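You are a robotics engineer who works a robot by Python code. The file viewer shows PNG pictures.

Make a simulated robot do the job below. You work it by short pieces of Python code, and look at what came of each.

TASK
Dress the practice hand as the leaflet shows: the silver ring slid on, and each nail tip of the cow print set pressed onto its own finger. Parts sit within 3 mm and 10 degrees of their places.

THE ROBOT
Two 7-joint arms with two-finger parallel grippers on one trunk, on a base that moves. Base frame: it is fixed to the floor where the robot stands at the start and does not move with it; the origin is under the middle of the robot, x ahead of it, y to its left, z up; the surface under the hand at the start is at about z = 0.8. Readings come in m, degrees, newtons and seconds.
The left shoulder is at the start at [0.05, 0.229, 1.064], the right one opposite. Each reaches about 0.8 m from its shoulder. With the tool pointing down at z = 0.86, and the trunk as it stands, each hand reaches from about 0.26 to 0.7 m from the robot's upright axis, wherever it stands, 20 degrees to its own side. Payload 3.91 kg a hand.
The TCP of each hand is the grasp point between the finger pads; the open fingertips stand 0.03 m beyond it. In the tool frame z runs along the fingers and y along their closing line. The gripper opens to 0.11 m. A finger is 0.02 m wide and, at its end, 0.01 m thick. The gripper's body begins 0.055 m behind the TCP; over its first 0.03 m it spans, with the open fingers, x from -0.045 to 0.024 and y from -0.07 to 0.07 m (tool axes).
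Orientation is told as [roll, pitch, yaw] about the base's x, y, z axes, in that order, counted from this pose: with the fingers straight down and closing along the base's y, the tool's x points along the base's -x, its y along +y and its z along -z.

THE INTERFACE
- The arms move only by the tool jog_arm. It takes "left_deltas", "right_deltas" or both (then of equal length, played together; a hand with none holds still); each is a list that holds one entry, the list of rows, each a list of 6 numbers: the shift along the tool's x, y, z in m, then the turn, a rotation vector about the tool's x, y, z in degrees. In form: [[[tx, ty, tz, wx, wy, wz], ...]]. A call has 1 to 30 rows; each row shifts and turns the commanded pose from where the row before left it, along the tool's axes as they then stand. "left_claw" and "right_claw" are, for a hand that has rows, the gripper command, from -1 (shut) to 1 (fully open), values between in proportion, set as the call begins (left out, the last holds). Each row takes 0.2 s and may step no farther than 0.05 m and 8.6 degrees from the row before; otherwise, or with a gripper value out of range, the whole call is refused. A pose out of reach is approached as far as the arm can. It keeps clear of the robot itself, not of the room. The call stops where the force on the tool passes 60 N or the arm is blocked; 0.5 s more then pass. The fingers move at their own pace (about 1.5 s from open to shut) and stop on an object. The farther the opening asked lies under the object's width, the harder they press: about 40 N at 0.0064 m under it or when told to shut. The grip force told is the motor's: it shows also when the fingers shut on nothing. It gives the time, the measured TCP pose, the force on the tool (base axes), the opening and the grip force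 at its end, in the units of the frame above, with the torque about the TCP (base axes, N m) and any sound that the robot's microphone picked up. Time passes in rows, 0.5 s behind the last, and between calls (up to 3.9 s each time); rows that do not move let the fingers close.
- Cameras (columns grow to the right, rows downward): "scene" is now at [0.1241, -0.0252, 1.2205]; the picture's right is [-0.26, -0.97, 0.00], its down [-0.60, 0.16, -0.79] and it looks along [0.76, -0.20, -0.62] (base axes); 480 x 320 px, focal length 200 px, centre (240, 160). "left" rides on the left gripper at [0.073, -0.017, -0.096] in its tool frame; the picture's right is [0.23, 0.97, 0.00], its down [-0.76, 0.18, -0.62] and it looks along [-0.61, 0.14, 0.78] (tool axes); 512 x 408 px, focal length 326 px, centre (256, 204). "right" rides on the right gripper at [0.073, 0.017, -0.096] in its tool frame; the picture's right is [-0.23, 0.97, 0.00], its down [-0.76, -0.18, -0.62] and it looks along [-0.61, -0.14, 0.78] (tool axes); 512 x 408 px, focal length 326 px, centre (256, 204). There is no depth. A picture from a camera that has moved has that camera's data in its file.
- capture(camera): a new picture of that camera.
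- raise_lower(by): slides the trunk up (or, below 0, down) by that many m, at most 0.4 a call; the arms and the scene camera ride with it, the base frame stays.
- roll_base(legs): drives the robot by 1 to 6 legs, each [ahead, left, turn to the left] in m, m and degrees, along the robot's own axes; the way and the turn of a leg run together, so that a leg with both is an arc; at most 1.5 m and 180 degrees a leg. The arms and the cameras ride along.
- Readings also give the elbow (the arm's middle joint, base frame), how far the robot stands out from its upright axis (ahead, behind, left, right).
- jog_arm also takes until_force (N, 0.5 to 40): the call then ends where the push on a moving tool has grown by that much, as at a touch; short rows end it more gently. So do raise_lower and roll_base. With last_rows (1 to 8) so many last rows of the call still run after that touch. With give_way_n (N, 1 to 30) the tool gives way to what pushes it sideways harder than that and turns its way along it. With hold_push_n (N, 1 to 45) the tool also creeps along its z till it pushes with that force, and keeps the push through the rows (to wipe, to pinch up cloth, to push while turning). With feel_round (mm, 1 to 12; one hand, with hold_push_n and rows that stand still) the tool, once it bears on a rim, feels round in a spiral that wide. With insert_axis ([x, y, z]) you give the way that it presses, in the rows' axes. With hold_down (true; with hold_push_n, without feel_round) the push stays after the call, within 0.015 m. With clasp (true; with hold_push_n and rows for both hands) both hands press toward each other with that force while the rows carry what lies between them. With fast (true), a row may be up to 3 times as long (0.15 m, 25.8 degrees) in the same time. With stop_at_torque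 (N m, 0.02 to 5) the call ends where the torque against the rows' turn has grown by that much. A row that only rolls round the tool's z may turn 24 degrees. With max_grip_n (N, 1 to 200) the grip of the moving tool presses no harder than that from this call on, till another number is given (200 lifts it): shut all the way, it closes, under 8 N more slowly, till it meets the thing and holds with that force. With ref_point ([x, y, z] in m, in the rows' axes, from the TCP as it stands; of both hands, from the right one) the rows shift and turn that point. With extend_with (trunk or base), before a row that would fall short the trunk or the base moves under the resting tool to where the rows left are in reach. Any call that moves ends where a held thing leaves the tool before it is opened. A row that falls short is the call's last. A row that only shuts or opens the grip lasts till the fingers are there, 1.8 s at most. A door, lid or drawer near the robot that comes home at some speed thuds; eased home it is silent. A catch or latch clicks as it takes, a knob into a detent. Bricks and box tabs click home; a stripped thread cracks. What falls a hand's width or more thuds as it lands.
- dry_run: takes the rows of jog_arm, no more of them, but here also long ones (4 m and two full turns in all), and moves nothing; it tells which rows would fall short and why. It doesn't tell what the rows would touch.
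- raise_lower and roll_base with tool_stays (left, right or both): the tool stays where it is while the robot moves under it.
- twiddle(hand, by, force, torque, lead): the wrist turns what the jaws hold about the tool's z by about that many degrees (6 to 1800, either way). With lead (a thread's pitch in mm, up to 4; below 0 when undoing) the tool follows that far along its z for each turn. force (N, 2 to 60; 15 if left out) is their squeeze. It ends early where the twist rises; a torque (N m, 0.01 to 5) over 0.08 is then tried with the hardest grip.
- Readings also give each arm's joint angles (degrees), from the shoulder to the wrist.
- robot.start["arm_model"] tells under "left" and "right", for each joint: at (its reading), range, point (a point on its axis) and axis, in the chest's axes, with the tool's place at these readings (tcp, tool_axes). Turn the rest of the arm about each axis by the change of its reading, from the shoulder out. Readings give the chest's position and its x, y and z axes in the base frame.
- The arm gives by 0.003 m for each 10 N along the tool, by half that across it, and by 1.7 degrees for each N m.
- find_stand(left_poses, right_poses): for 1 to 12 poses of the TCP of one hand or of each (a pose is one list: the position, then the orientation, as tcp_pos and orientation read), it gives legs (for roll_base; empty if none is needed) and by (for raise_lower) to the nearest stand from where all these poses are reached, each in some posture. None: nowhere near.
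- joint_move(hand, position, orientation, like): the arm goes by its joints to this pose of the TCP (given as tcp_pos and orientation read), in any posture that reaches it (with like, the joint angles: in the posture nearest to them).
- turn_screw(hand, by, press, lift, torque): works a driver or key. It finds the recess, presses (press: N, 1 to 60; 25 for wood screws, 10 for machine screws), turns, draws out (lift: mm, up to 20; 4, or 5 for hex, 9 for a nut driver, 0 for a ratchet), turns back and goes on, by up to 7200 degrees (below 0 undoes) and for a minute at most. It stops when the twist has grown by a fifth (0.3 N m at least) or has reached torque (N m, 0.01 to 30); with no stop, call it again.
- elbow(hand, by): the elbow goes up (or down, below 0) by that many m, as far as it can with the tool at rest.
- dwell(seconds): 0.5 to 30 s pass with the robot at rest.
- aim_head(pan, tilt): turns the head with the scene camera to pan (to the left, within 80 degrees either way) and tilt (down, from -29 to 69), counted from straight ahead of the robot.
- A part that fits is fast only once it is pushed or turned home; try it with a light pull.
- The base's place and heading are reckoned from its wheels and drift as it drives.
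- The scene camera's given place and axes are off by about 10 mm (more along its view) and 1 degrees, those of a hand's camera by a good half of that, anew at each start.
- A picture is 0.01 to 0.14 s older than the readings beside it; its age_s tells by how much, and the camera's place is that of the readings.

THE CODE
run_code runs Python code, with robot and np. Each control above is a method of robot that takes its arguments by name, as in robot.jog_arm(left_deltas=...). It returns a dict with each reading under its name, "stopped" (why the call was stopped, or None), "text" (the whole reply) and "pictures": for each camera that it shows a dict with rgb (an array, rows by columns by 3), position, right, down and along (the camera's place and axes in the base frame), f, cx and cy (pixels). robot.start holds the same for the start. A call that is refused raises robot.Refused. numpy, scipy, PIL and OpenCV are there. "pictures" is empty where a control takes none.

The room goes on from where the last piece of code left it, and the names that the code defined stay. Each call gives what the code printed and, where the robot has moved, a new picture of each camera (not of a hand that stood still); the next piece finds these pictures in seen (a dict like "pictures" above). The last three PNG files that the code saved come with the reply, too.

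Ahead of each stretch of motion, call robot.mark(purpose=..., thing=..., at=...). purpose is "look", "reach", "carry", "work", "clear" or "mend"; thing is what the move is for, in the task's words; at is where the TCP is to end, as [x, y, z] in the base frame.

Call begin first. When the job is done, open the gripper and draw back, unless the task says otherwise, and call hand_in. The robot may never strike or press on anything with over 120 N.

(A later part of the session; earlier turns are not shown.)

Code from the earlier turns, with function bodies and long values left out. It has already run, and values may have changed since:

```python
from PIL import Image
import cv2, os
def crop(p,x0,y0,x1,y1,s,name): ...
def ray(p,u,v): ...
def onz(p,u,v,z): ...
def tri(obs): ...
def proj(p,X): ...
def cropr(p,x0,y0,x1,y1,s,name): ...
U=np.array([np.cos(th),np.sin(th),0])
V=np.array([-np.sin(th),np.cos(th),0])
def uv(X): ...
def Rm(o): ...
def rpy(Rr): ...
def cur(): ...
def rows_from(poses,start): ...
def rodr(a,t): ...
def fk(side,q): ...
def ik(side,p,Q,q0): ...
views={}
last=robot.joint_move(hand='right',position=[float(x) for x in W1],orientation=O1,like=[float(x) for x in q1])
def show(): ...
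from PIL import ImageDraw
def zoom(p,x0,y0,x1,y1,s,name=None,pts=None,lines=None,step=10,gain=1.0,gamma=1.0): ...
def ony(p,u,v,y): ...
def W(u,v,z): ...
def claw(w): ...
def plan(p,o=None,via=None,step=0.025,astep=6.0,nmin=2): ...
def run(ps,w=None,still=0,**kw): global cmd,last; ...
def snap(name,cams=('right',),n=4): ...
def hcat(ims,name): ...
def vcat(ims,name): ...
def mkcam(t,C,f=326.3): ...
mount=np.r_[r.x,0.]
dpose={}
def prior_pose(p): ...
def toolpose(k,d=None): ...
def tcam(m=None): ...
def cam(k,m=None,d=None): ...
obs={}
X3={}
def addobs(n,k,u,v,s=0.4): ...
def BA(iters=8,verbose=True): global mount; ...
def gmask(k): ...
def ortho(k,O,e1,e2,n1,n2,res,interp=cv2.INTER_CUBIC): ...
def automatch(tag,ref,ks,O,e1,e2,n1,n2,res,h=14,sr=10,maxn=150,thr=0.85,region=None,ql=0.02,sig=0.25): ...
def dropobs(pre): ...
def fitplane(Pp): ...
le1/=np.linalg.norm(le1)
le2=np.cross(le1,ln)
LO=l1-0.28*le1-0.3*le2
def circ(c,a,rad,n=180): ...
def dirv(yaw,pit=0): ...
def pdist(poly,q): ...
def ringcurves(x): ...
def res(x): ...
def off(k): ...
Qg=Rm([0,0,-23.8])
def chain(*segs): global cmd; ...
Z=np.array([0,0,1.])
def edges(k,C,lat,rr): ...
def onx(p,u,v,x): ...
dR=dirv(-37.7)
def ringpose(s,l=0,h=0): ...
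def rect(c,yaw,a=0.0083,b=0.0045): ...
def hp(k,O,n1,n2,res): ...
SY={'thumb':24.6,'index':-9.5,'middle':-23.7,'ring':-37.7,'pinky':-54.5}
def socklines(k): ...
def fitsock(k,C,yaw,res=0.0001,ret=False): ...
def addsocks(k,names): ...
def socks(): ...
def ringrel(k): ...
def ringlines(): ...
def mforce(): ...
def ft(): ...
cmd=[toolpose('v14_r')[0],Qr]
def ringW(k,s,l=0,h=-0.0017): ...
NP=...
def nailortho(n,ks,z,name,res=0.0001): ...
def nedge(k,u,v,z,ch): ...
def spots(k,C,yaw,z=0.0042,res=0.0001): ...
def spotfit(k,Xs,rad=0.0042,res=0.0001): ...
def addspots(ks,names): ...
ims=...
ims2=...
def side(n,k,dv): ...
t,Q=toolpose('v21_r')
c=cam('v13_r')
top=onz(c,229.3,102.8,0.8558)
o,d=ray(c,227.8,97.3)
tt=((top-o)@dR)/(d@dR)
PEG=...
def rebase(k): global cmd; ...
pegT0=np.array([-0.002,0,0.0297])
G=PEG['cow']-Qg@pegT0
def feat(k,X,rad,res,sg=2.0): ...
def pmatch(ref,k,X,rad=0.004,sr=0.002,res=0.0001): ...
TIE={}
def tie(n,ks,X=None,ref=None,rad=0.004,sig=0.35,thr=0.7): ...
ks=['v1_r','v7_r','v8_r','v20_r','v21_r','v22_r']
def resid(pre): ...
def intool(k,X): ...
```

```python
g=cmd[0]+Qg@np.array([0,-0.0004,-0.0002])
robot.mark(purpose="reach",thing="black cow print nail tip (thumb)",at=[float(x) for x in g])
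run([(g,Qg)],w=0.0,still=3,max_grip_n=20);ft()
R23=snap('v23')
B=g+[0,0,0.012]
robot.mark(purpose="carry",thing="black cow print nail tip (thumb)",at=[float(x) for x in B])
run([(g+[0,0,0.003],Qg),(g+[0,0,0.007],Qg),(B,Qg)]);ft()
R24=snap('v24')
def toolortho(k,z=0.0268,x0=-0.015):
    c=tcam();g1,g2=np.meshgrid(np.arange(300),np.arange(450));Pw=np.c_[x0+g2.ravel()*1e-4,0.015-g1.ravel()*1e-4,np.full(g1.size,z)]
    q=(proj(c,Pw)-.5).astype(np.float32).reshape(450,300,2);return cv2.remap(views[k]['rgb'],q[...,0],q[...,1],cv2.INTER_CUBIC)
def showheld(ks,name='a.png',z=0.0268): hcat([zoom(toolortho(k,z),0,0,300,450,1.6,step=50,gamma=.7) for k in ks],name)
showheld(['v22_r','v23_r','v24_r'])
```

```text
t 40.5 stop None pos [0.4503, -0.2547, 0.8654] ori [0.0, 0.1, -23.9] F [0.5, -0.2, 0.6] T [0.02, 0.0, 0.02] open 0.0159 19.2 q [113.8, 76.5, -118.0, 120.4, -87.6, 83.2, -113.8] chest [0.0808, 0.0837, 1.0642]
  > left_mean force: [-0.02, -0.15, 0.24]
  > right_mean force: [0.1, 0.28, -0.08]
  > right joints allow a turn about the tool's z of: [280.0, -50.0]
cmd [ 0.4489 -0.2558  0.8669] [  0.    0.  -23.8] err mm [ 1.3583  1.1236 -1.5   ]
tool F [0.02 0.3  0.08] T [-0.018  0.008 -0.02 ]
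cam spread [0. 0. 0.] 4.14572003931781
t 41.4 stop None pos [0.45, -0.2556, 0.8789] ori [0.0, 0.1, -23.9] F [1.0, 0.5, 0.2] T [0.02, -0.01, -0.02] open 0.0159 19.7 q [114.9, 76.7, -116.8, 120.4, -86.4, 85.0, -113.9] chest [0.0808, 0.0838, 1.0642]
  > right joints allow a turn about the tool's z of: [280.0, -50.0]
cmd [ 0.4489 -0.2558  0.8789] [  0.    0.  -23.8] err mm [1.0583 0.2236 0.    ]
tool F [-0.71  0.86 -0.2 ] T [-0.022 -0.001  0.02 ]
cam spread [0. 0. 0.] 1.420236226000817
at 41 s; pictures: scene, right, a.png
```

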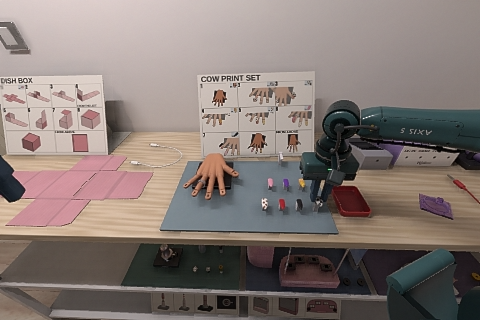

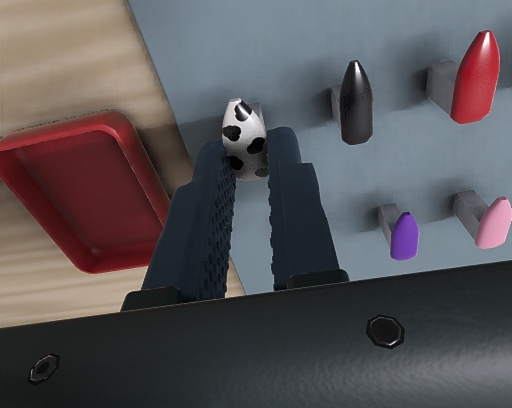

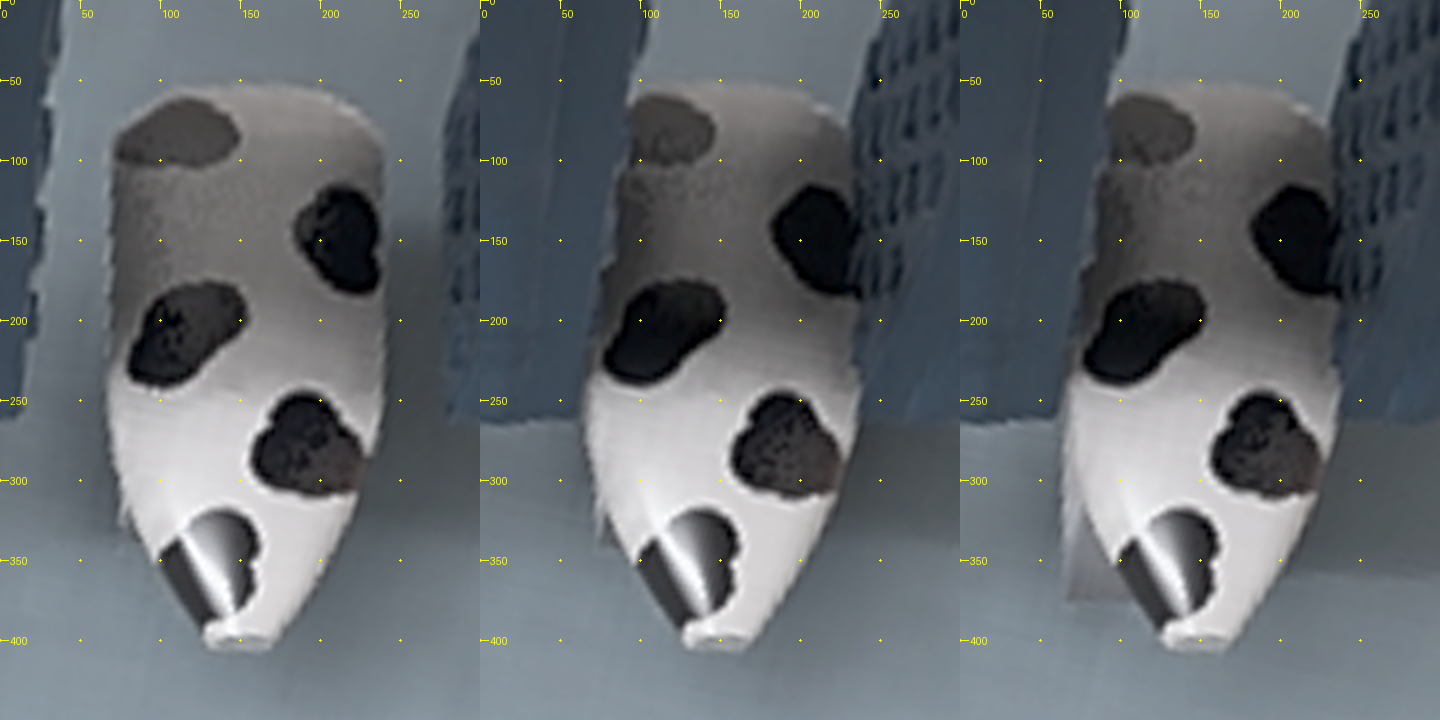

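```python
pegT=np.array([-0.0013,-0.0001,0.0295])
def placepose(n,back=0,h=0):
    Q=Rm([0,0,SY[n]]);C=X3['s_'+n].copy();return C-dirv(SY[n])*back+Z*h-Q@pegT,Q
SY['thumb']=24.2
Cw,Qp=placepose('thumb',0.023,0.012)
ps=plan(Cw,Qp,via=[cmd[0]+[0,0,0.035]+0.02*V,Cw-dirv(24.2)*0.04+[0,0,0.012]],step=0.025)
dr=robot.dry_run(right_deltas=[rows_from(ps+[placepose('thumb',0,0.008),placepose('thumb',0,-0.003)],cmd)]);print(dr['text'])
if 'every row' in dr['text']:
    robot.mark(purpose="carry",thing="black cow print nail tip (thumb)",at=[float(x) for x in Cw])
    run(ps,still=1)
    R25=snap('v25')
    addsocks('v25_r',['thumb','index','middle','ring','pinky']);BA(verbose=['v25_r'])
    print(intool('v25_r',X3['s_thumb'])*1000-pegT*1000)
    hcat([zoom(R25,215,90,305,240,5,lines=socklines('v25_r'),gamma=.7),zoom(toolortho('v25_r'),0,0,300,450,1.6,step=50,gamma=.7)],'a.png')
```

```text
every row is in reach
t 43.8 stop None pos [0.5994, -0.1043, 0.897] ori [0.1, 0.2, 24.5] F [0.0, 0.1, 0.2] T [0.01, 0.03, -0.02] open 0.0159 19.7 q [106.4, 35.5, -110.2, 86.5, -75.8, 80.7, -157.0] chest [0.0809, 0.0845, 1.0651]
  > right joints allow a turn about the tool's z of: [340.0, -10.0]
cmd [ 0.5985 -0.1043  0.8977] [ 0.   0.  24.2] err mm [ 0.8555 -0.0011 -0.6593]
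cam spread [0. 0. 0.] 5.440477558210785
v25_r thumb hidden
v25_r index d(mm) [-0.92  0.86  0.  ] [-10.82   4.2    8.34   0.02]
v25_r middle hidden
v25_r ring hidden
v25_r pinky hidden
mount [-7.7806  0.6493  9.0161  0.3654  0.2376 -0.4603  9.5691  0.686  -0.0247]
v25_r 1 med 0.01 [ 0.54 -0.38 -0.11 -0.01 -0.01 -0.01]
[-21.6044   0.4203  11.5273]
at 44 s; pictures: scene, right, a.png
```

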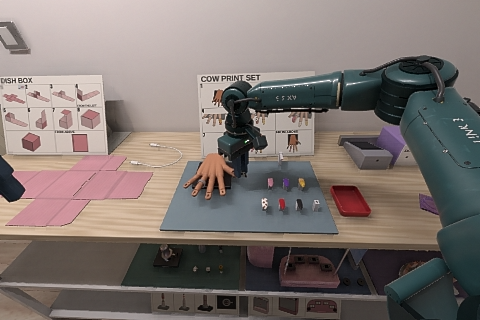

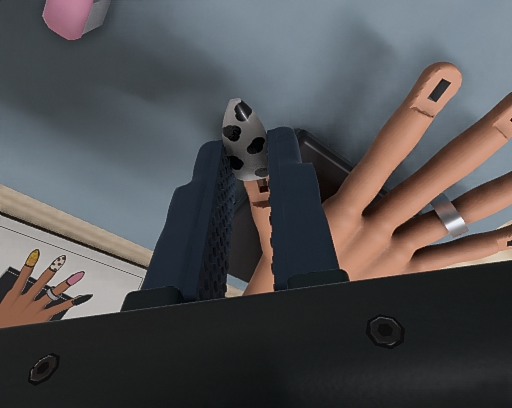

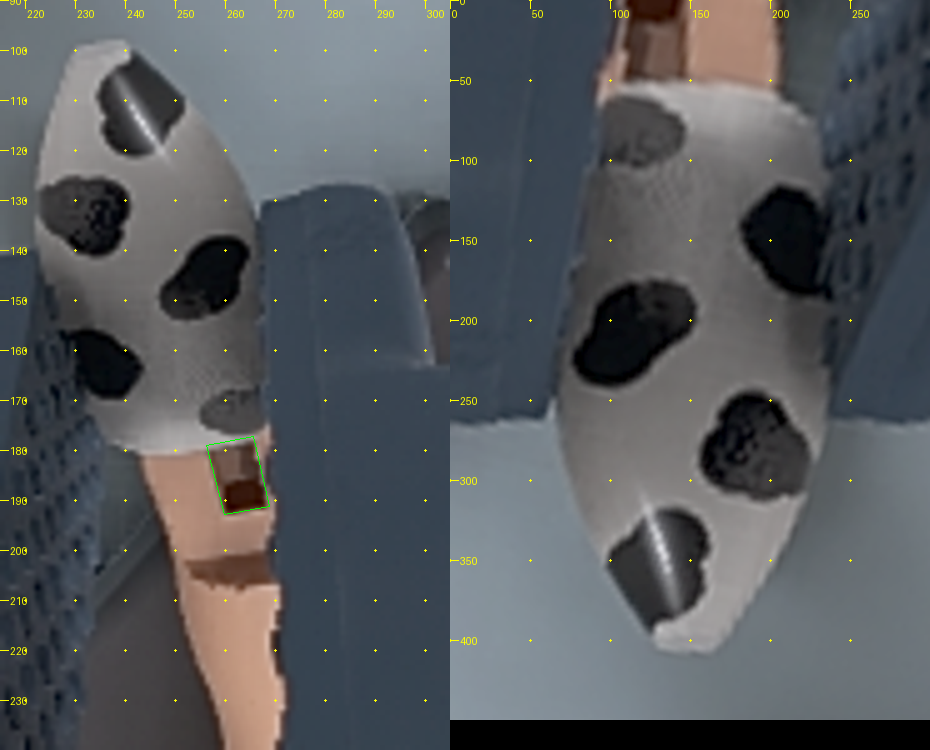

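```python
addobs('s_thumb','v25_r',*(proj(cam('v25_r'),X3['s_thumb'])+[0.0,-0.2]),.25);BA(verbose=['v25_r'])
def rel(k,n):
    e=intool(k,X3['s_'+n])-pegT;print('socket rel. peg (tool mm)',np.round(e*1000,2),'ori',np.round(rpy(toolpose(k)[1]),2));return e
e=rel('v25_r','thumb')
Cw=cmd[0]+toolpose('v25_r')[1]@(e-[0,0,0.008])
robot.mark(purpose="carry",thing="black cow print nail tip (thumb)",at=[float(x) for x in Cw])
run(plan(Cw,None,step=0.008),still=1)
R26=snap('v26')
addsocks('v26_r',['index','middle','ring','pinky']);BA(verbose=['v26_r']);e=rel('v26_r','thumb')
def bedortho(k,n,z=0):
    d=dirv(SY[n]);l=np.cross(Z,d);a=ortho(k,X3['s_'+n]+Z*z+d*0.035+l*0.015,-l,-d,300,650,0.0001)[0];return zoom(a,0,0,300,650,1.2,step=50,gamma=.7)
hcat([bedortho(k,'thumb') for k in ('v7_r','v25_r','v26_r')],'a.png');
```

```text
mount [-7.7929  0.6573  9.0076  0.3686  0.2442 -0.4599  9.5689  0.6865 -0.0204]
v25_r 2 med 0.02 [ 0.54 -0.38 -0.   -0.01 -0.02 -0.  ]
socket rel. peg (tool mm) [-21.59   0.42  11.65] ori [ 0.    0.11 24.44]
t 44.9 stop None pos [0.6195, -0.0948, 0.8936] ori [0.0, 0.3, 24.3] F [0.1, -0.6, -1.1] T [0.02, 0.01, 0.04] open 0.0159 19.8 q [104.7, 31.8, -109.6, 80.4, -75.5, 81.0, -159.1] chest [0.0809, 0.0845, 1.0651]
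  > right joints allow a turn about the tool's z of: [340.0, -10.0]
cmd [ 0.618 -0.095  0.894] [ 0.   0.  24.2] err mm [ 1.4838  0.1857 -0.3616]
cam spread [0. 0. 0.] 3.9141486672794117
v26_r index d(mm) [-0.13 -0.1   0.  ] [-10.71   4.28   8.32   0.02]
v26_r middle hidden
v26_r ring hidden
v26_r pinky hidden
mount [-7.8039  0.663   9.0126  0.3709  0.2472 -0.4583  9.568   0.6844 -0.0228]
v26_r 1 med 0.00 [ 0.14  0.01  0.02  0.   -0.   -0.  ]
socket rel. peg (tool mm) [-0.52  0.12  8.17] ori [-0.04  0.25 24.33]
at 45 s; pictures: scene, right, a.png
```

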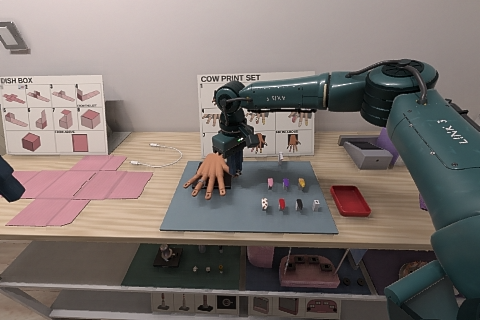

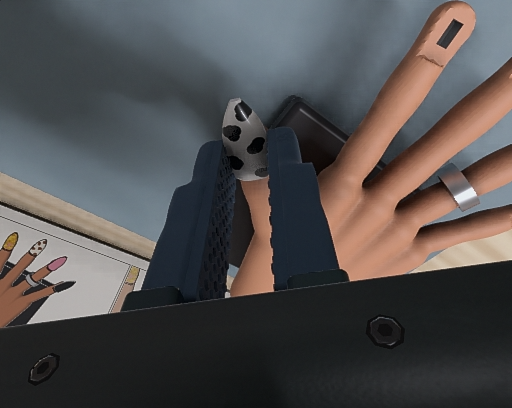

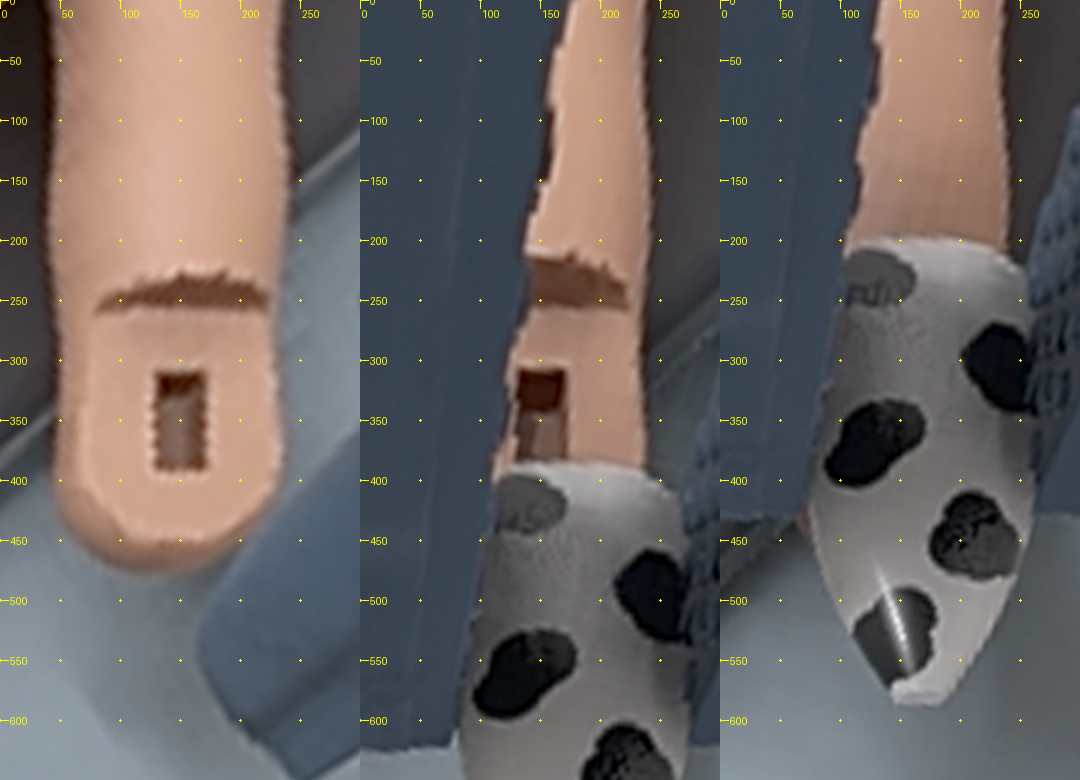

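```python
Q=cmd[1];A=cmd[0]+Q@np.array([-0.00035,0.0001,0]);B=A-Z*0.0085
robot.mark(purpose="work",thing="black cow print nail tip (thumb)",at=[float(x) for x in B])
run([(A+(B-A)*i/6,Q) for i in range(1,7)],until_force=5,still=2);ft()
R27=snap('v27');R27['touch']=True
addsocks('v27_r',['index']);BA(verbose=['v27_r'] if 'v27_r' in obs['s_index'] else False);e=rel('v27_r','thumb')
hcat([bedortho('v27_r','thumb',0.0025),zoom(toolortho('v27_r'),0,0,300,450,1.6,step=50,gamma=.7)],'a.png');
```

```text
cmd reset to reading
t 46.7 stop stopped in row 7 (right hand): the force on the tool changed by as much as was asked; the commanded pose now lies on the row's line, as far along as the tool got pos [0.6202, -0.094, 0.8882] ori [-0.1, 0.3, 24.3] F [0.6, -1.7, -0.8] T [-0.02, -0.03, 0.03] open 0.0159 19.5 q [104.1, 31.7, -109.8, 80.3, -75.9, 80.5, -159.1] chest [0.081, 0.0845, 1.0651]
  > right joints allow a turn about the tool's z of: [340.0, -10.0]
  > stopped in row 7 (right hand): the force on the tool changed by as much as was asked; the commanded pose now lies on the row's line, as far along as the tool got
cmd [ 0.6202 -0.094   0.8882] [ 0.   0.  24.2] err mm [0. 0. 0.]
tool F [ 0.15 -1.8   0.8 ] T [ 0.031 -0.019 -0.03 ]
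cam spread [0. 0. 0.] 2.9763422947303924
v27_r index d(mm) [-0.01  1.12  0.  ] [-10.83   4.29   8.35   0.02]
mount [-7.76    0.6272  8.9895  0.3566  0.2355 -0.4653  9.5717  0.6945 -0.0279]
v27_r 1 med 0.01 [-0.35 -0.62 -0.38 -0.02 -0.01  0.03]
socket rel. peg (tool mm) [0.16 0.29 2.15] ori [-0.13  0.28 24.32]
at 47 s; pictures: scene, right, a.png
```

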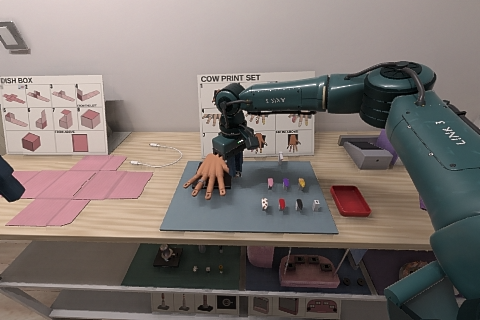

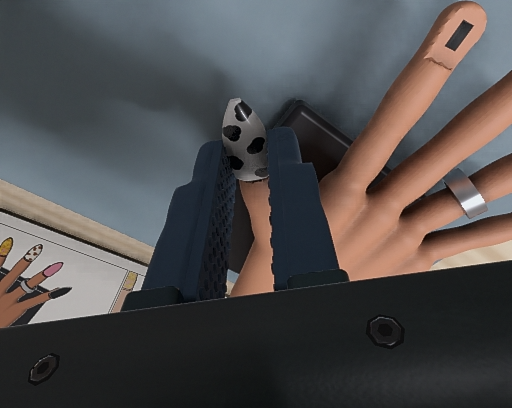

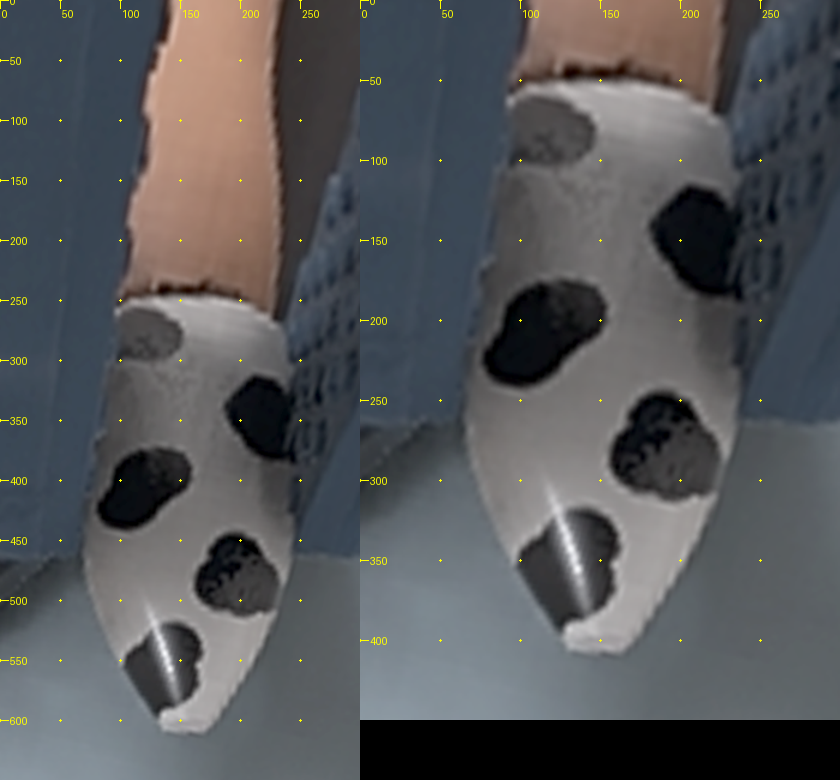

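```python
cmd=[toolpose('v27_r')[0],cmd[1]];Q=cmd[1]
robot.mark(purpose="work",thing="black cow print nail tip (thumb)",at=[float(x) for x in cmd[0]-Z*0.002])
run([],still=7,hold_push_n=12);ft()
R28=snap('v28');R28['touch']=True
addsocks('v28_r',['index']);BA(verbose=['v28_r'] if 'v28_r' in obs['s_index'] else False);e=rel('v28_r','thumb')
hcat([bedortho('v28_r','thumb',0.0025),zoom(toolortho('v28_r'),0,0,300,450,1.6,step=50,gamma=.7)],'a.png');
```

```text
cmd reset to reading
t 48.4 stop None pos [0.6194, -0.094, 0.8874] ori [0.0, 0.0, 24.5] F [-0.6, -2.7, 12.6] T [-0.06, 0.08, -0.01] open 0.0158 19.6 q [103.8, 31.8, -109.6, 80.3, -76.2, 80.2, -159.1] chest [0.079, 0.0847, 1.0641]
  > left_mean force: [0.13, -0.06, 0.06]
  > right_mean force: [-0.76, -2.37, 10.52]
  > right joints allow a turn about the tool's z of: [340.0, -10.0]
cmd [ 0.6194 -0.094   0.8874] [ 0.   0.  24.2] err mm [0. 0. 0.]
tool F [  1.66  -1.85 -10.52] T [0.022 0.098 0.01 ]
cam spread [0. 0. 0.] 5.359821793300654
v28_r index d(mm) [-0.27  1.02  0.  ] [-10.74   4.3    8.36   0.02]
mount [-7.7291  0.598   8.9714  0.3451  0.2276 -0.4705  9.5745  0.7023 -0.0353]
v28_r 1 med 0.01 [-0.1  -0.64 -0.38 -0.02 -0.01  0.02]
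socket rel. peg (tool mm) [0.34 0.33 1.27] ori [-0.03 -0.03 24.41]
at 48 s; pictures: scene, a.png
```

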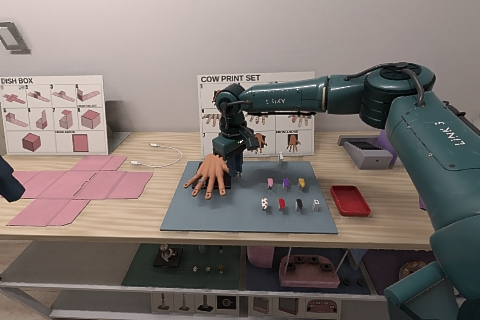

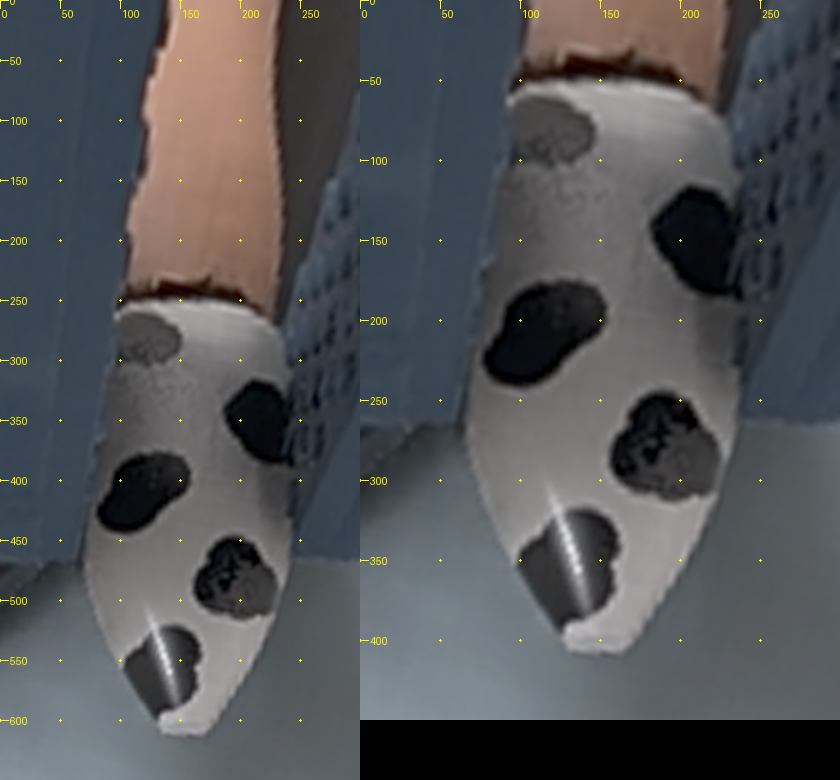

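```python
print(last['text'][-600:])
last=robot.dwell(seconds=0.5);show();ft()
R29=snap('v29');R29['touch']=True
addsocks('v29_r',['index']);BA(verbose=['v29_r']);e=rel('v29_r','thumb')
hcat([zoom(views[k],235,165,285,200,9,gamma=.7,step=5) for k in ('v27_r','v28_r','v29_r')],'a.png');
print([np.round(obs['s_index'][k][:2],2) for k in ('v26_r','v27_r','v28_r','v29_r')])
```

```text
[-0.6, -2.7, 12.6]
right_mean force: [-0.76, -2.37, 10.52]
right_ft_torque: [-0.06, 0.08, -0.01]
right_opening: 0.0158
right_gripper_force: 19.6
right_joint angles: [103.8, 31.8, -109.6, 80.3, -76.2, 80.2, -159.1]
right_elbow: [0.4008, -0.2915, 1.1239]
right joints allow a turn about the tool's z of: [340.0, -10.0]
trunk travel left (down, up): [-0.284, 0.219]
robot x, y, heading: [0.081, 0.086, -0.4]
stands out: [0.587, 0.295, 0.522, 0.448]
chest position: [0.079, 0.0847, 1.0641]
chest axes: [[1.0, 0.0008, 0.0013], [-0.0008, 1.0, -0.0002], [-0.0013, 0.0002, 1.0]]
head pan, tilt: [-22.0, 36.1]
t 48.9 stop None pos [0.6194, -0.0939, 0.8874] ori [0.0, 0.0, 24.5] F [-1.3, -2.3, 12.4] T [0.01, 0.04, 0.0] open 0.0158 19.5 q [103.8, 31.8, -109.6, 80.3, -76.2, 80.2, -159.1] chest [0.079, 0.0847, 1.0641]
  > left_mean force: [0.15, -0.35, 0.17]
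  > right_mean force: [-1.2, -2.2, 12.41]
tool F [  2.    -1.51 -12.41] T [-0.026  0.032  0.   ]
cam spread [0. 0. 0.] 6.275532641441994
v29_r index d(mm) [-0.26  0.95  0.  ] [-10.73   4.3    8.35   0.02]
mount [-7.7035  0.5736  8.9563  0.3354  0.2209 -0.4749  9.5767  0.7088 -0.0414]
v29_r 1 med 0.01 [-0.09 -0.6  -0.36 -0.02 -0.01  0.02]
socket rel. peg (tool mm) [0.37 0.3  1.23] ori [-0.03 -0.03 24.41]
[array([449.66,  34.26]), array([459.11,  35.93]), array([460.81,  36.31]), array([460.82,  36.3 ])]
at 49 s; pictures: scene, a.png
```

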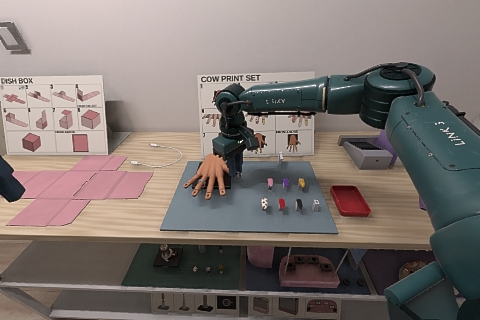

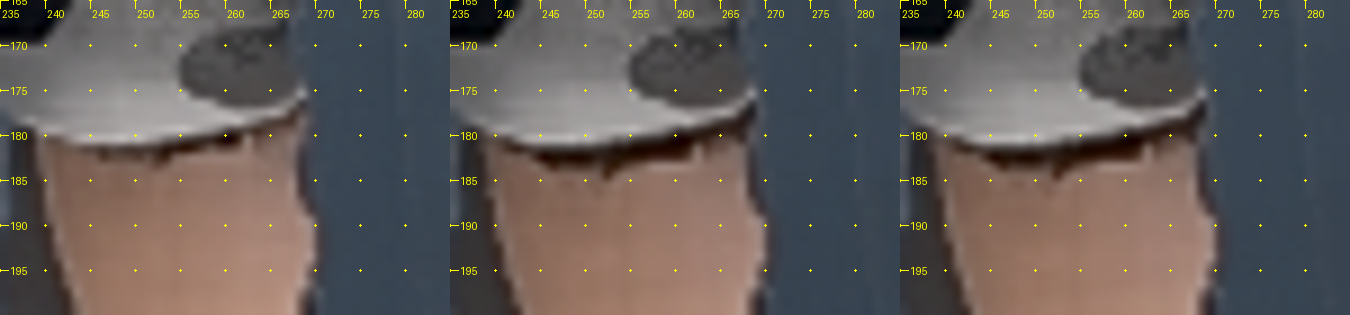

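```python
obs['s_index'].pop('v29_r');dpose.pop('v29_r')
Q=cmd[1];g=cmd[0].copy()
robot.mark(purpose="work",thing="black cow print nail tip (light pull)",at=[float(x) for x in g+Z*0.001])
run([(g+Z*0.0045*i/3,Q) for i in (1,2,3)],still=4);ft()
R30=snap('v30');R30['touch']=True
addsocks('v30_r',['index']);BA(verbose=['v30_r']);e=rel('v30_r','thumb')
hcat([zoom(views[k],235,165,285,200,9,gamma=.7,step=5) for k in ('v27_r','v28_r','v30_r')],'a.png');
print([np.round(obs['s_index'][k][:2],2) for k in ('v26_r','v27_r','v28_r','v30_r')])
```

```text
t 50.3 stop None pos [0.6194, -0.0939, 0.8874] ori [0.0, 0.1, 24.5] F [0.0, -0.5, 3.7] T [0.0, -0.02, -0.03] open 0.0159 19.3 q [103.8, 31.8, -109.5, 80.3, -76.2, 80.4, -159.0] chest [0.0808, 0.0842, 1.0625]
  > left_mean force: [0.15, -0.07, -0.13]
  > right_mean force: [-0.07, -0.5, 3.59]
  > right joints allow a turn about the tool's z of: [340.0, -10.0]
cmd [ 0.6194 -0.094   0.8919] [ 0.   0.  24.2] err mm [ 0.   0.1 -4.5]
tool F [ 0.27 -0.43 -3.59] T [ 0.008 -0.018  0.03 ]
cam spread [0. 0. 0.] 1.0072954963235294
v30_r index d(mm) [-0.22  0.85  0.  ] [-10.71   4.32   8.36   0.02]
mount [-7.7032  0.5735  8.9563  0.3354  0.2208 -0.4749  9.5767  0.7088 -0.0413]
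v30_r 1 med 0.01 [-0.1  -0.6  -0.36 -0.02 -0.01  0.02]
socket rel. peg (tool mm) [0.37 0.3  1.26] ori [-0.02  0.07 24.4 ]
[array([449.66,  34.26]), array([459.11,  35.93]), array([460.81,  36.31]), array([460.69,  36.22])]
at 50 s; pictures: scene, a.png
```

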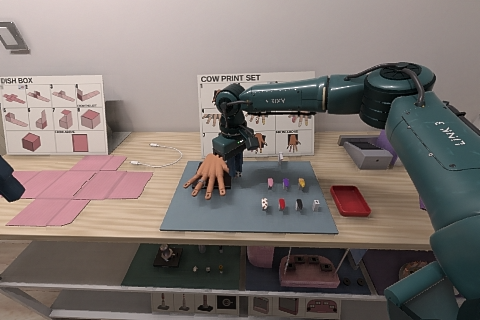

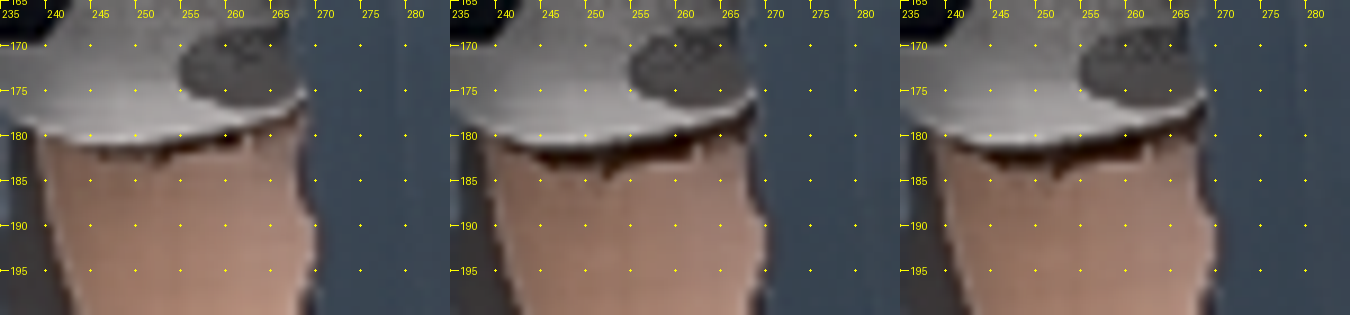

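```python
obs['s_index'].pop('v30_r');dpose.pop('v30_r')
g=cmd[0].copy()
robot.mark(purpose="work",thing="black cow print nail tip (light pull)",at=list(last['right_tcp_pos']))
run([(g+Z*0.0033*i/2,Q) for i in (1,2)],still=4);ft()
R31=snap('v31');R31['touch']=True
addsocks('v31_r',['index']);BA(verbose=['v31_r']);e=rel('v31_r','thumb')
hcat([zoom(views[k],235,165,285,200,9,gamma=.7,step=5) for k in ('v27_r','v28_r','v31_r')],'a.png');
print([np.round(obs['s_index'][k][:2],2) for k in ('v26_r','v27_r','v28_r','v31_r')])
```

```text
t 51.6 stop None pos [0.6195, -0.0939, 0.8874] ori [0.1, 0.4, 24.3] F [0.1, 0.1, -2.6] T [0.0, 0.02, -0.03] open 0.0159 20.0 q [103.8, 31.8, -109.5, 80.3, -76.1, 80.6, -159.1] chest [0.0812, 0.0841, 1.0625]
  > left_mean force: [0.26, 0.54, -0.1]
  > right_mean force: [0.44, 0.19, -2.43]
  > right joints allow a turn about the tool's z of: [340.0, -10.0]
cmd [ 0.6194 -0.094   0.8952] [ 0.   0.  24.2] err mm [ 0.1  0.1 -7.8]
tool F [-0.48 -0.01  2.43] T [-0.008  0.018  0.03 ]
cam spread [0. 0. 0.] 1.4247504340277777
v31_r index d(mm) [-0.49  0.78  0.  ] [-10.79   4.29   8.33   0.02]
mount [-7.711   0.5745  8.9581  0.3359  0.2233 -0.4742  9.5762  0.7077 -0.0446]
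v31_r 1 med 0.01 [ 0.15 -0.65 -0.37 -0.02 -0.01  0.01]
socket rel. peg (tool mm) [0.37 0.15 0.87] ori [-0.    0.29 24.37]
[array([449.66,  34.26]), array([459.11,  35.93]), array([460.81,  36.31]), array([460.54,  36.34])]
at 52 s; pictures: scene, a.png
```

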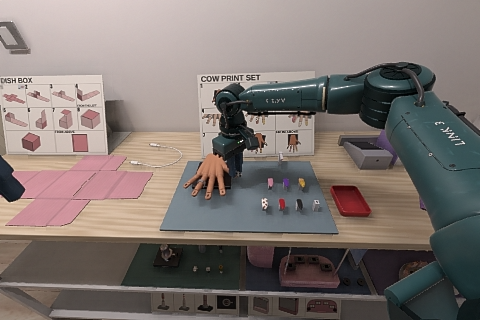

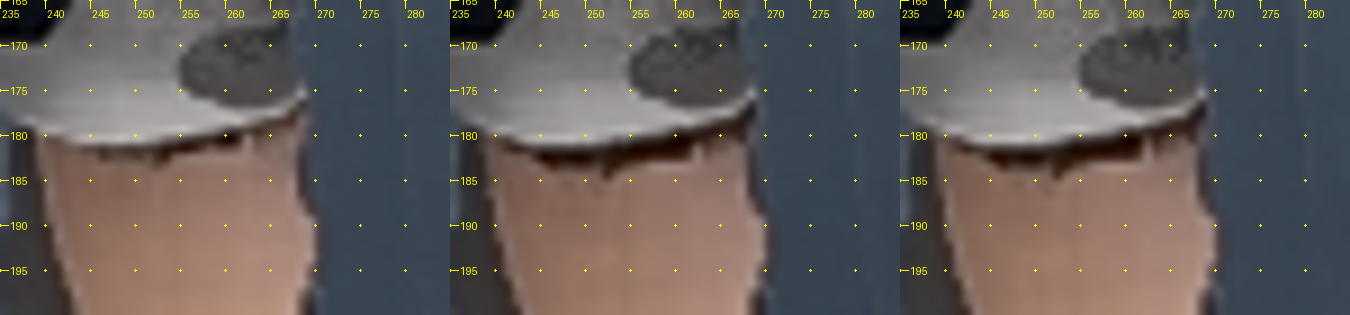

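```python
obs['s_index'].pop('v31_r');dpose.pop('v31_r')
cmd=[toolpose('v28_r')[0]+Z*0.0013,Rm([0,0.2,24.35])];Q=cmd[1];g=cmd[0].copy();B=g+Z*0.018
robot.mark(purpose="clear",thing="black cow print nail tip (thumb)",at=[float(x) for x in B])
run([(g,Q),(g+Z*0.004,Q),(g+Z*0.011,Q),(B,Q)],w=0.028)
R32=snap('v32');R32['touch']=True
Cw=W(0.592,0.085,0.918)
robot.mark(purpose="reach",thing="yellow nail tip (index finger)",at=[float(x) for x in Cw])
run(plan(Cw,[0,0,3],via=[B+Z*0.012-0.02*V],step=0.025))
R33=snap('v33');R33['touch']=True
Cw=PEG['yellow']-Qg@pegT0+Z*0.025
robot.mark(purpose="reach",thing="yellow nail tip (index finger)",at=[float(x) for x in Cw])
run(plan(Cw,Qg,via=[Cw+Z*0.025+0.02*V],step=0.025),still=1)
R34=snap('v34');R34['touch']=True
hcat([Image.fromarray(R32['rgb']),Image.fromarray(R33['rgb'])],'a.png');
```

```text
t 53.0 stop None pos [0.6184, -0.0944, 0.9059] ori [0.1, 0.3, 24.3] F [0.4, 0.1, 0.2] T [0.0, -0.02, 0.01] open 0.0281 0.1 q [105.4, 31.8, -108.5, 79.9, -75.1, 82.7, -159.4] chest [0.081, 0.0842, 1.0625]
  > right joints allow a turn about the tool's z of: [340.0, -10.0]
cmd [ 0.6199 -0.0947  0.9064] [-0.    0.2  24.35] err mm [-1.4752  0.3292 -0.5338]
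cam spread [0. 0. 0.] 0.8041800704656863
t 54.2 stop None pos [0.5745, -0.1619, 0.9182] ori [0.2, -0.2, 2.9] F [-0.6, 0.5, 0.2] T [0.02, -0.05, -0.02] open 0.0281 0.0 q [110.1, 46.5, -110.3, 93.9, -76.7, 83.6, -138.6] chest [0.081, 0.0841, 1.0625]
  > right joints allow a turn about the tool's z of: [320.0, -30.0]
cmd [ 0.576  -0.1611  0.918 ] [0. 0. 3.] err mm [-1.4575 -0.7728  0.2   ]
cam spread [0. 0. 0.] 6.040227353962418
t 55.8 stop None pos [0.5304, -0.2657, 0.8906] ori [-0.1, -0.2, -24.0] F [0.0, -0.7, -0.5] T [0.0, 0.0, -0.01] open 0.0281 0.0 q [112.1, 64.5, -115.2, 101.2, -82.0, 83.3, -121.7] chest [0.0799, 0.0834, 1.0636]
  > right joints allow a turn about the tool's z of: [290.0, -50.0]
cmd [ 0.5316 -0.2666  0.8917] [  0.    0.  -23.8] err mm [-1.2218  0.9057 -1.1   ]
cam spread [0. 0. 0.] 6.062890944138072
at 56 s; pictures: scene, right, a.png
```

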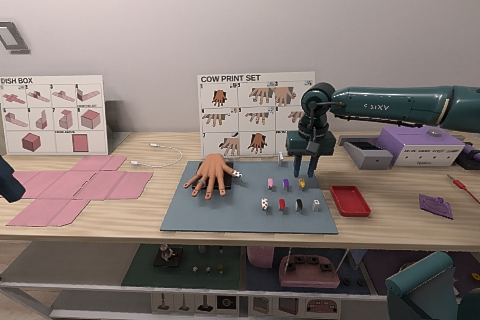

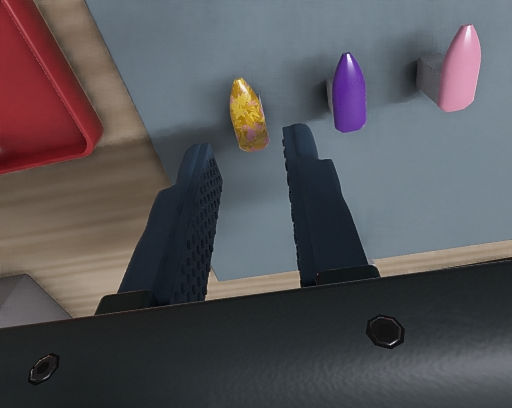

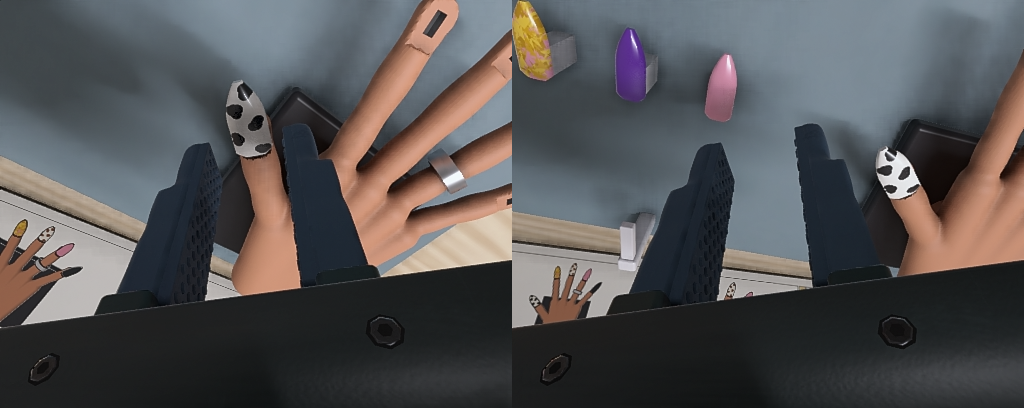

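```python
def BAv(ks):
    BA(verbose=False);print('mount',np.round(mount,2))
    for k in ks: print(k,sum(k in o and len(o)>1 for o in obs.values()),np.round(dpose.get(k,np.zeros(6)),2))
automatch('lf','v3_r',['v1_r','v2_r','v25_r','v26_r','v28_r','v32_r','v33_r'],LO,le1,le2,900,640,0.0005,sr=10)
addsocks('v32_r',['index'])
dT=dirv(SY['thumb']);lT=np.cross(Z,dT)
tie('n_cow1',['v33_r','v28_r'],X3['s_thumb']-dT*0.0081+lT*0.0041+Z*0.0055,'v32_r',sig=.25,thr=.6)
tie('n_cow2',['v33_r','v28_r'],X3['s_thumb']-dT*0.0148-lT*0.0036+Z*0.005,'v32_r',sig=.25,thr=.6,rad=0.0035)
ks=['v1_r','v7_r','v8_r','v33_r','v34_r']
tie('t_y1',ks,PEG['yellow']+Z*0.0045,'v34_r',sig=.25,thr=.5);tie('t_y2',ks,PEG['yellow']-0.01*U+Z*0.0045,'v34_r',sig=.25,thr=.5)
for n in ('purple','pink'):
    tie('t_%s_tip'%n,ks+['v20_r','v21_r'],PEG[n]-0.024*U+Z*0.002,'v34_r',sig=.5,thr=.6);tie('t_%s_base'%n,ks+['v20_r','v21_r'],PEG[n]+0.005*U+Z*0.003,'v34_r',rad=0.008,sig=.6,thr=.6)
BAv(['v25_r','v26_r','v28_r','v32_r','v33_r','v34_r']);resid('n_');resid('t_y');socks();rel('v26_r','thumb');rel('v28_r','thumb')
print(intool('v34_r',PEG['yellow'])*1000,rpy(toolpose('v34_r')[1]))
for n in PEG: NP[n]=tuple(uv(PEG[n])[:2])
vcat([hcat([nailortho('yellow',['v7_r','v33_r','v34_r'],0.8395,None),nailortho('cow',['v21_r'],0.8395,None),nailortho('pink',['v34_r'],0.8395,None)],None),hcat([bedortho(k,'thumb',0.0025) for k in ('v32_r','v33_r')],None)],'a.png');
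```

```text
lf v3_r v1_r 42; lf v3_r v2_r 46; lf v3_r v25_r 0; lf v3_r v26_r 0; lf v3_r v28_r 0; lf v3_r v32_r 0; lf v3_r v33_r 4; 
v32_r index d(mm) [-0.58 -0.58  0.  ] [-10.78   4.27   8.27   0.02]
n_cow1 ['v33 0.68 [0.4 0.6]']
n_cow2 ['v33 0.68 [0.3 0.8]']
t_y1 ['v1 0.51 [ 0.4 -0.8]', 'v33 0.73 [-0.1 -0.1]']
t_y2 ['v33 0.76 [-0.1 -0.2]']
t_purple_tip ['v1 0.70 [ 0.4 -0.1]', 'v33 0.66 [0.1 0.3]']
t_pink_tip ['v1 0.65 [ 0.3 -0.1]', 'v33 0.67 [-0.2  0.2]']
t_pink_base ['v1 0.81 [0.7 0.1]', 'v33 0.62 [0.  0.5]', 'v21 0.86 [0.8 0.1]']
mount [-7.77  0.62  8.96  0.35  0.25 -0.46  9.57  0.7  -0.02]
v25_r 2 [ 0.51 -0.22  0.08 -0.   -0.01 -0.01]
v26_r 1 [ 0.13  0.19  0.12  0.01  0.   -0.01]
v28_r 1 [-0.15 -0.64 -0.39 -0.02 -0.01  0.02]
v32_r 3 [ 0.66  0.05  0.19  0.01 -0.01 -0.03]
v33_r 11 [-0.02 -0.28  0.57 -0.06 -0.03 -0.02]
v34_r 5 [-0.14 -0.46  0.56  0.01 -0.01 -0.  ]
n_cow1 [0.5979 0.1613 0.8624] {'v32': (-0.1, 0.1), 'v33': (0.1, -0.1)}
n_cow2 [0.5989 0.1511 0.8624] {'v32': (0.1, -0.1), 'v33': (-0.1, 0.1)}
t_y1 [ 0.596  -0.0299  0.8421] {'v34': (-0.1, 0.0), 'v1': (0.1, 0.1), 'v33': (-0.0, -0.0)}
t_y2 [ 0.586  -0.0298  0.8423] {'v34': (-0.0, -0.0), 'v33': (-0.0, 0.0)}
thumb [0.6058 0.1643 0.8563] {'v7': (0.1, 0.0), 'v1': (-0.0, -0.1), 'v8': (0.0, 0.0), 'v20': (-0.0, 0.0), 'v25': (-0.0, 0.0)}
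index [0.5292 0.1935 0.8564] {'v11': (-0.0, 0.0), 'v12': (0.0, 0.0), 'v13': (-0.0, -0.0), 'v14': (0.0, -0.0), 'v15': (0.0, -0.0), 'v16': (-0.0, -0.0), 'v17': (-0.0, 0.0), 'v18': (-0.0, -0.0), 'v19': (0.0, -0.0), 'v25': (-0.0, 0.0), 'v26': (0.0, 0.0), 'v27': (-0.0, -0.0), 'v28': (-0.0, -0.0), 'v32': (0.0, 0.0)}
middle [0.5154 0.2296 0.856 ] {'v8': (-0.0, 0.1), 'v1': (0.0, -0.1), 'v11': (0.0, -0.0), 'v12': (-0.0, -0.0), 'v13': (0.0, 0.0), 'v14': (-0.0, 0.0), 'v15': (-0.0, 0.0), 'v16': (-0.0, -0.0), 'v17': (0.0, -0.0), 'v18': (0.0, 0.0), 'v19': (-0.0, 0.0)}
ring [0.5254 0.2681 0.8561] {'v8': (0.0, -0.0), 'v1': (-0.2, 0.3), 'v10': (0.1, -0.1), 'v11': (-0.0, -0.0), 'v12': (-0.0, 0.0), 'v13': (-0.0, -0.0), 'v14': (-0.0, -0.0), 'v15': (-0.0, -0.0), 'v16': (0.0, 0.0), 'v17': (0.0, -0.0), 'v18': (0.0, 0.0), 'v19': (0.0, 0.0)}
pinky [0.5554 0.2986 0.8559] {'v8': (-0.0, -0.0), 'v10': (-0.2, 0.1), 'v9': (0.1, -0.0), 'v13': (0.0, 0.0), 'v14': (0.0, 0.0), 'v15': (0.0, 0.0), 'v18': (0.0, -0.0), 'v19': (0.0, -0.0)}
socket rel. peg (tool mm) [-0.47  0.12  8.13] ori [-0.03  0.25 24.32]
socket rel. peg (tool mm) [0.34 0.37 1.27] ori [-0.03 -0.03 24.41]
[-1.7934 -0.4901 54.0396] [ -0.0885  -0.2513 -24.0575]
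at 56 s; pictures: a.png
```

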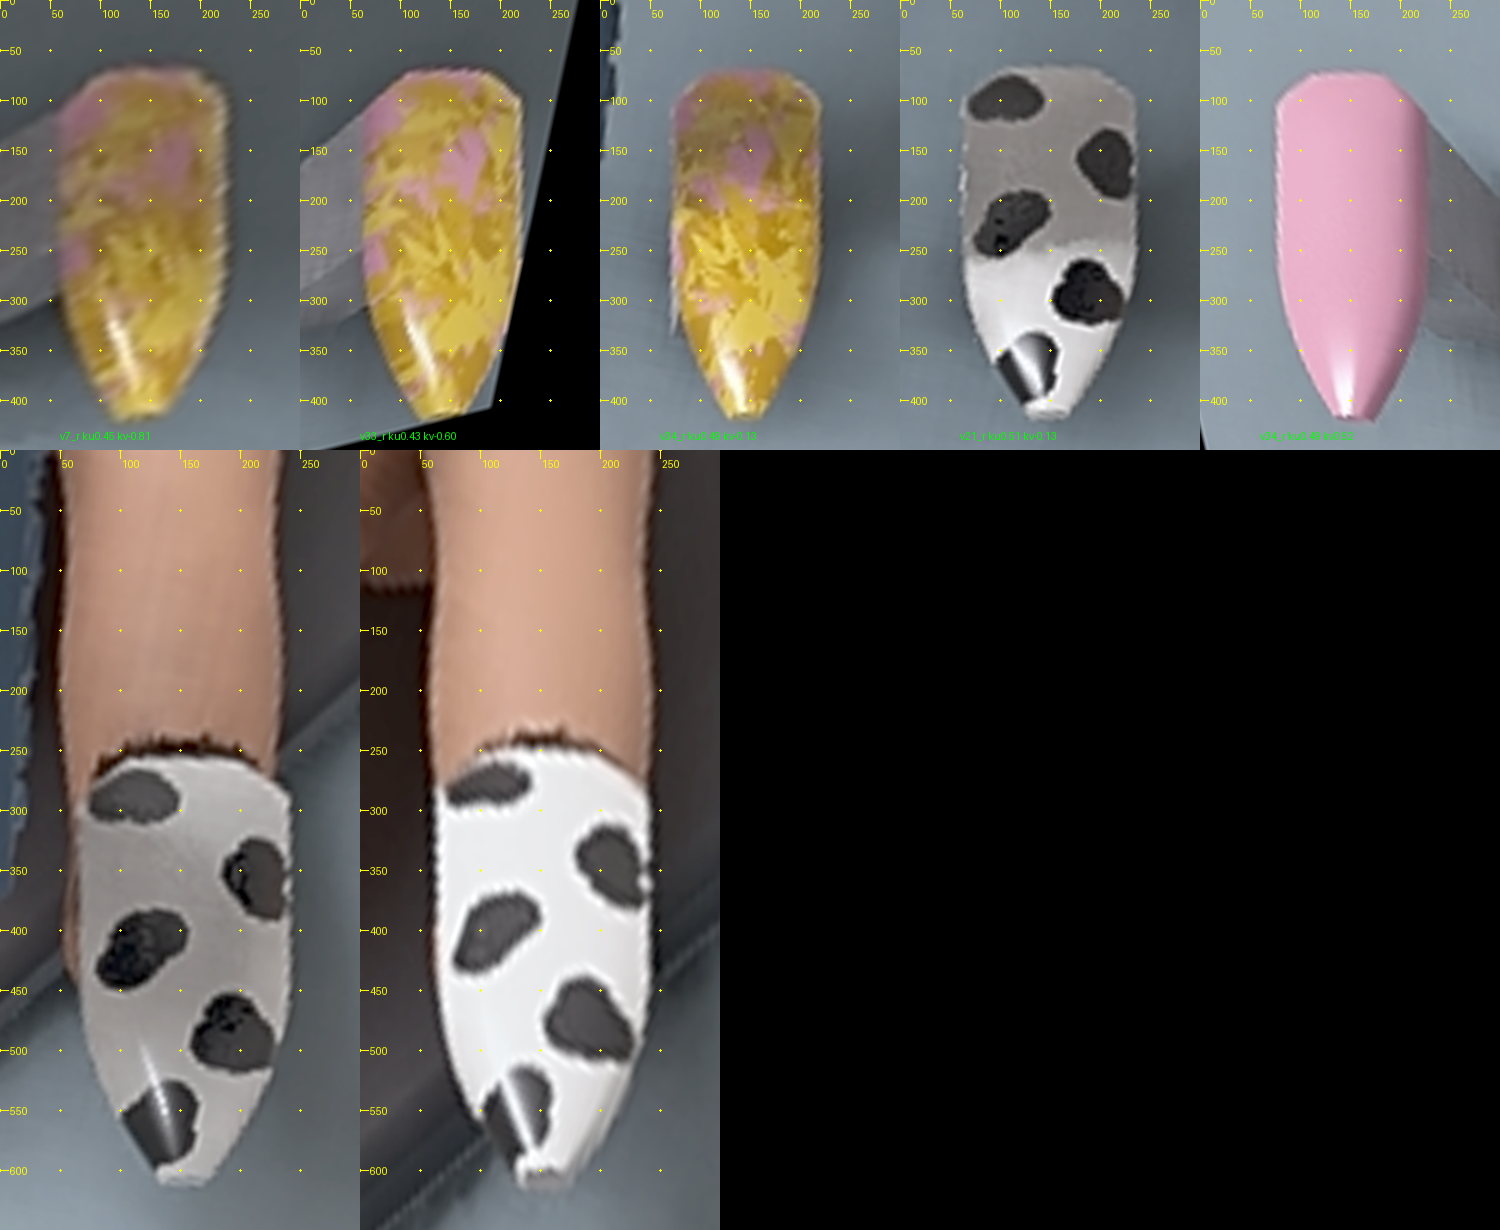

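```python
PEG['yellow']=W(0.5958,-0.0292,0.837)
rebase('v34_r');pegT0=np.array([-0.0015,0,0.0301])
G=PEG['yellow']-Qg@pegT0
robot.mark(purpose="reach",thing="yellow nail tip (index finger)",at=[float(x) for x in G])
run(plan(G,Qg,step=0.009),w=0.023)
R35=snap('v35')
for n in ('t_y1','t_y2','t_purple_tip','t_purple_base','t_pink_tip','t_pink_base'): tie(n,['v35_r'],thr=.6)
BAv(['v34_r','v35_r']);print(intool('v35_r',PEG['yellow'])*1000,rpy(toolpose('v35_r')[1]))
showheld(['v22_r','v35_r'])
```

```text
t 56.9 stop None pos [0.532, -0.266, 0.8667] ori [-0.2, 0.2, -23.4] F [-0.7, -0.5, 0.0] T [-0.01, 0.02, 0.03] open 0.023 0.0 q [111.6, 63.8, -118.7, 100.7, -82.3, 79.6, -122.6] chest [0.0805, 0.084, 1.0629]
  > right joints allow a turn about the tool's z of: [290.0, -50.0]
cmd [ 0.532  -0.2665  0.8671] [  0.    0.  -23.8] err mm [ 0.023   0.5438 -0.4   ]
cam spread [0. 0. 0.] 13.398309844771243
t_y1 ['v35 0.62 [-0.1  0.4]']
t_y2 ['v35 0.72 [-0.1  0.4]']
t_purple_tip ['v35 0.93 [-0.1  0.2]']
mount [-7.78  0.6   8.96  0.35  0.25 -0.47  9.57  0.7  -0.02]
v34_r 5 [-0.04 -0.41  0.39  0.   -0.01  0.01]
v35_r 3 [-0.1  -0.26  0.19  0.   -0.   -0.01]
[-1.3841  0.2232 30.731 ] [ -0.1794   0.1453 -23.469 ]
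at 57 s; pictures: scene, right, a.png
```

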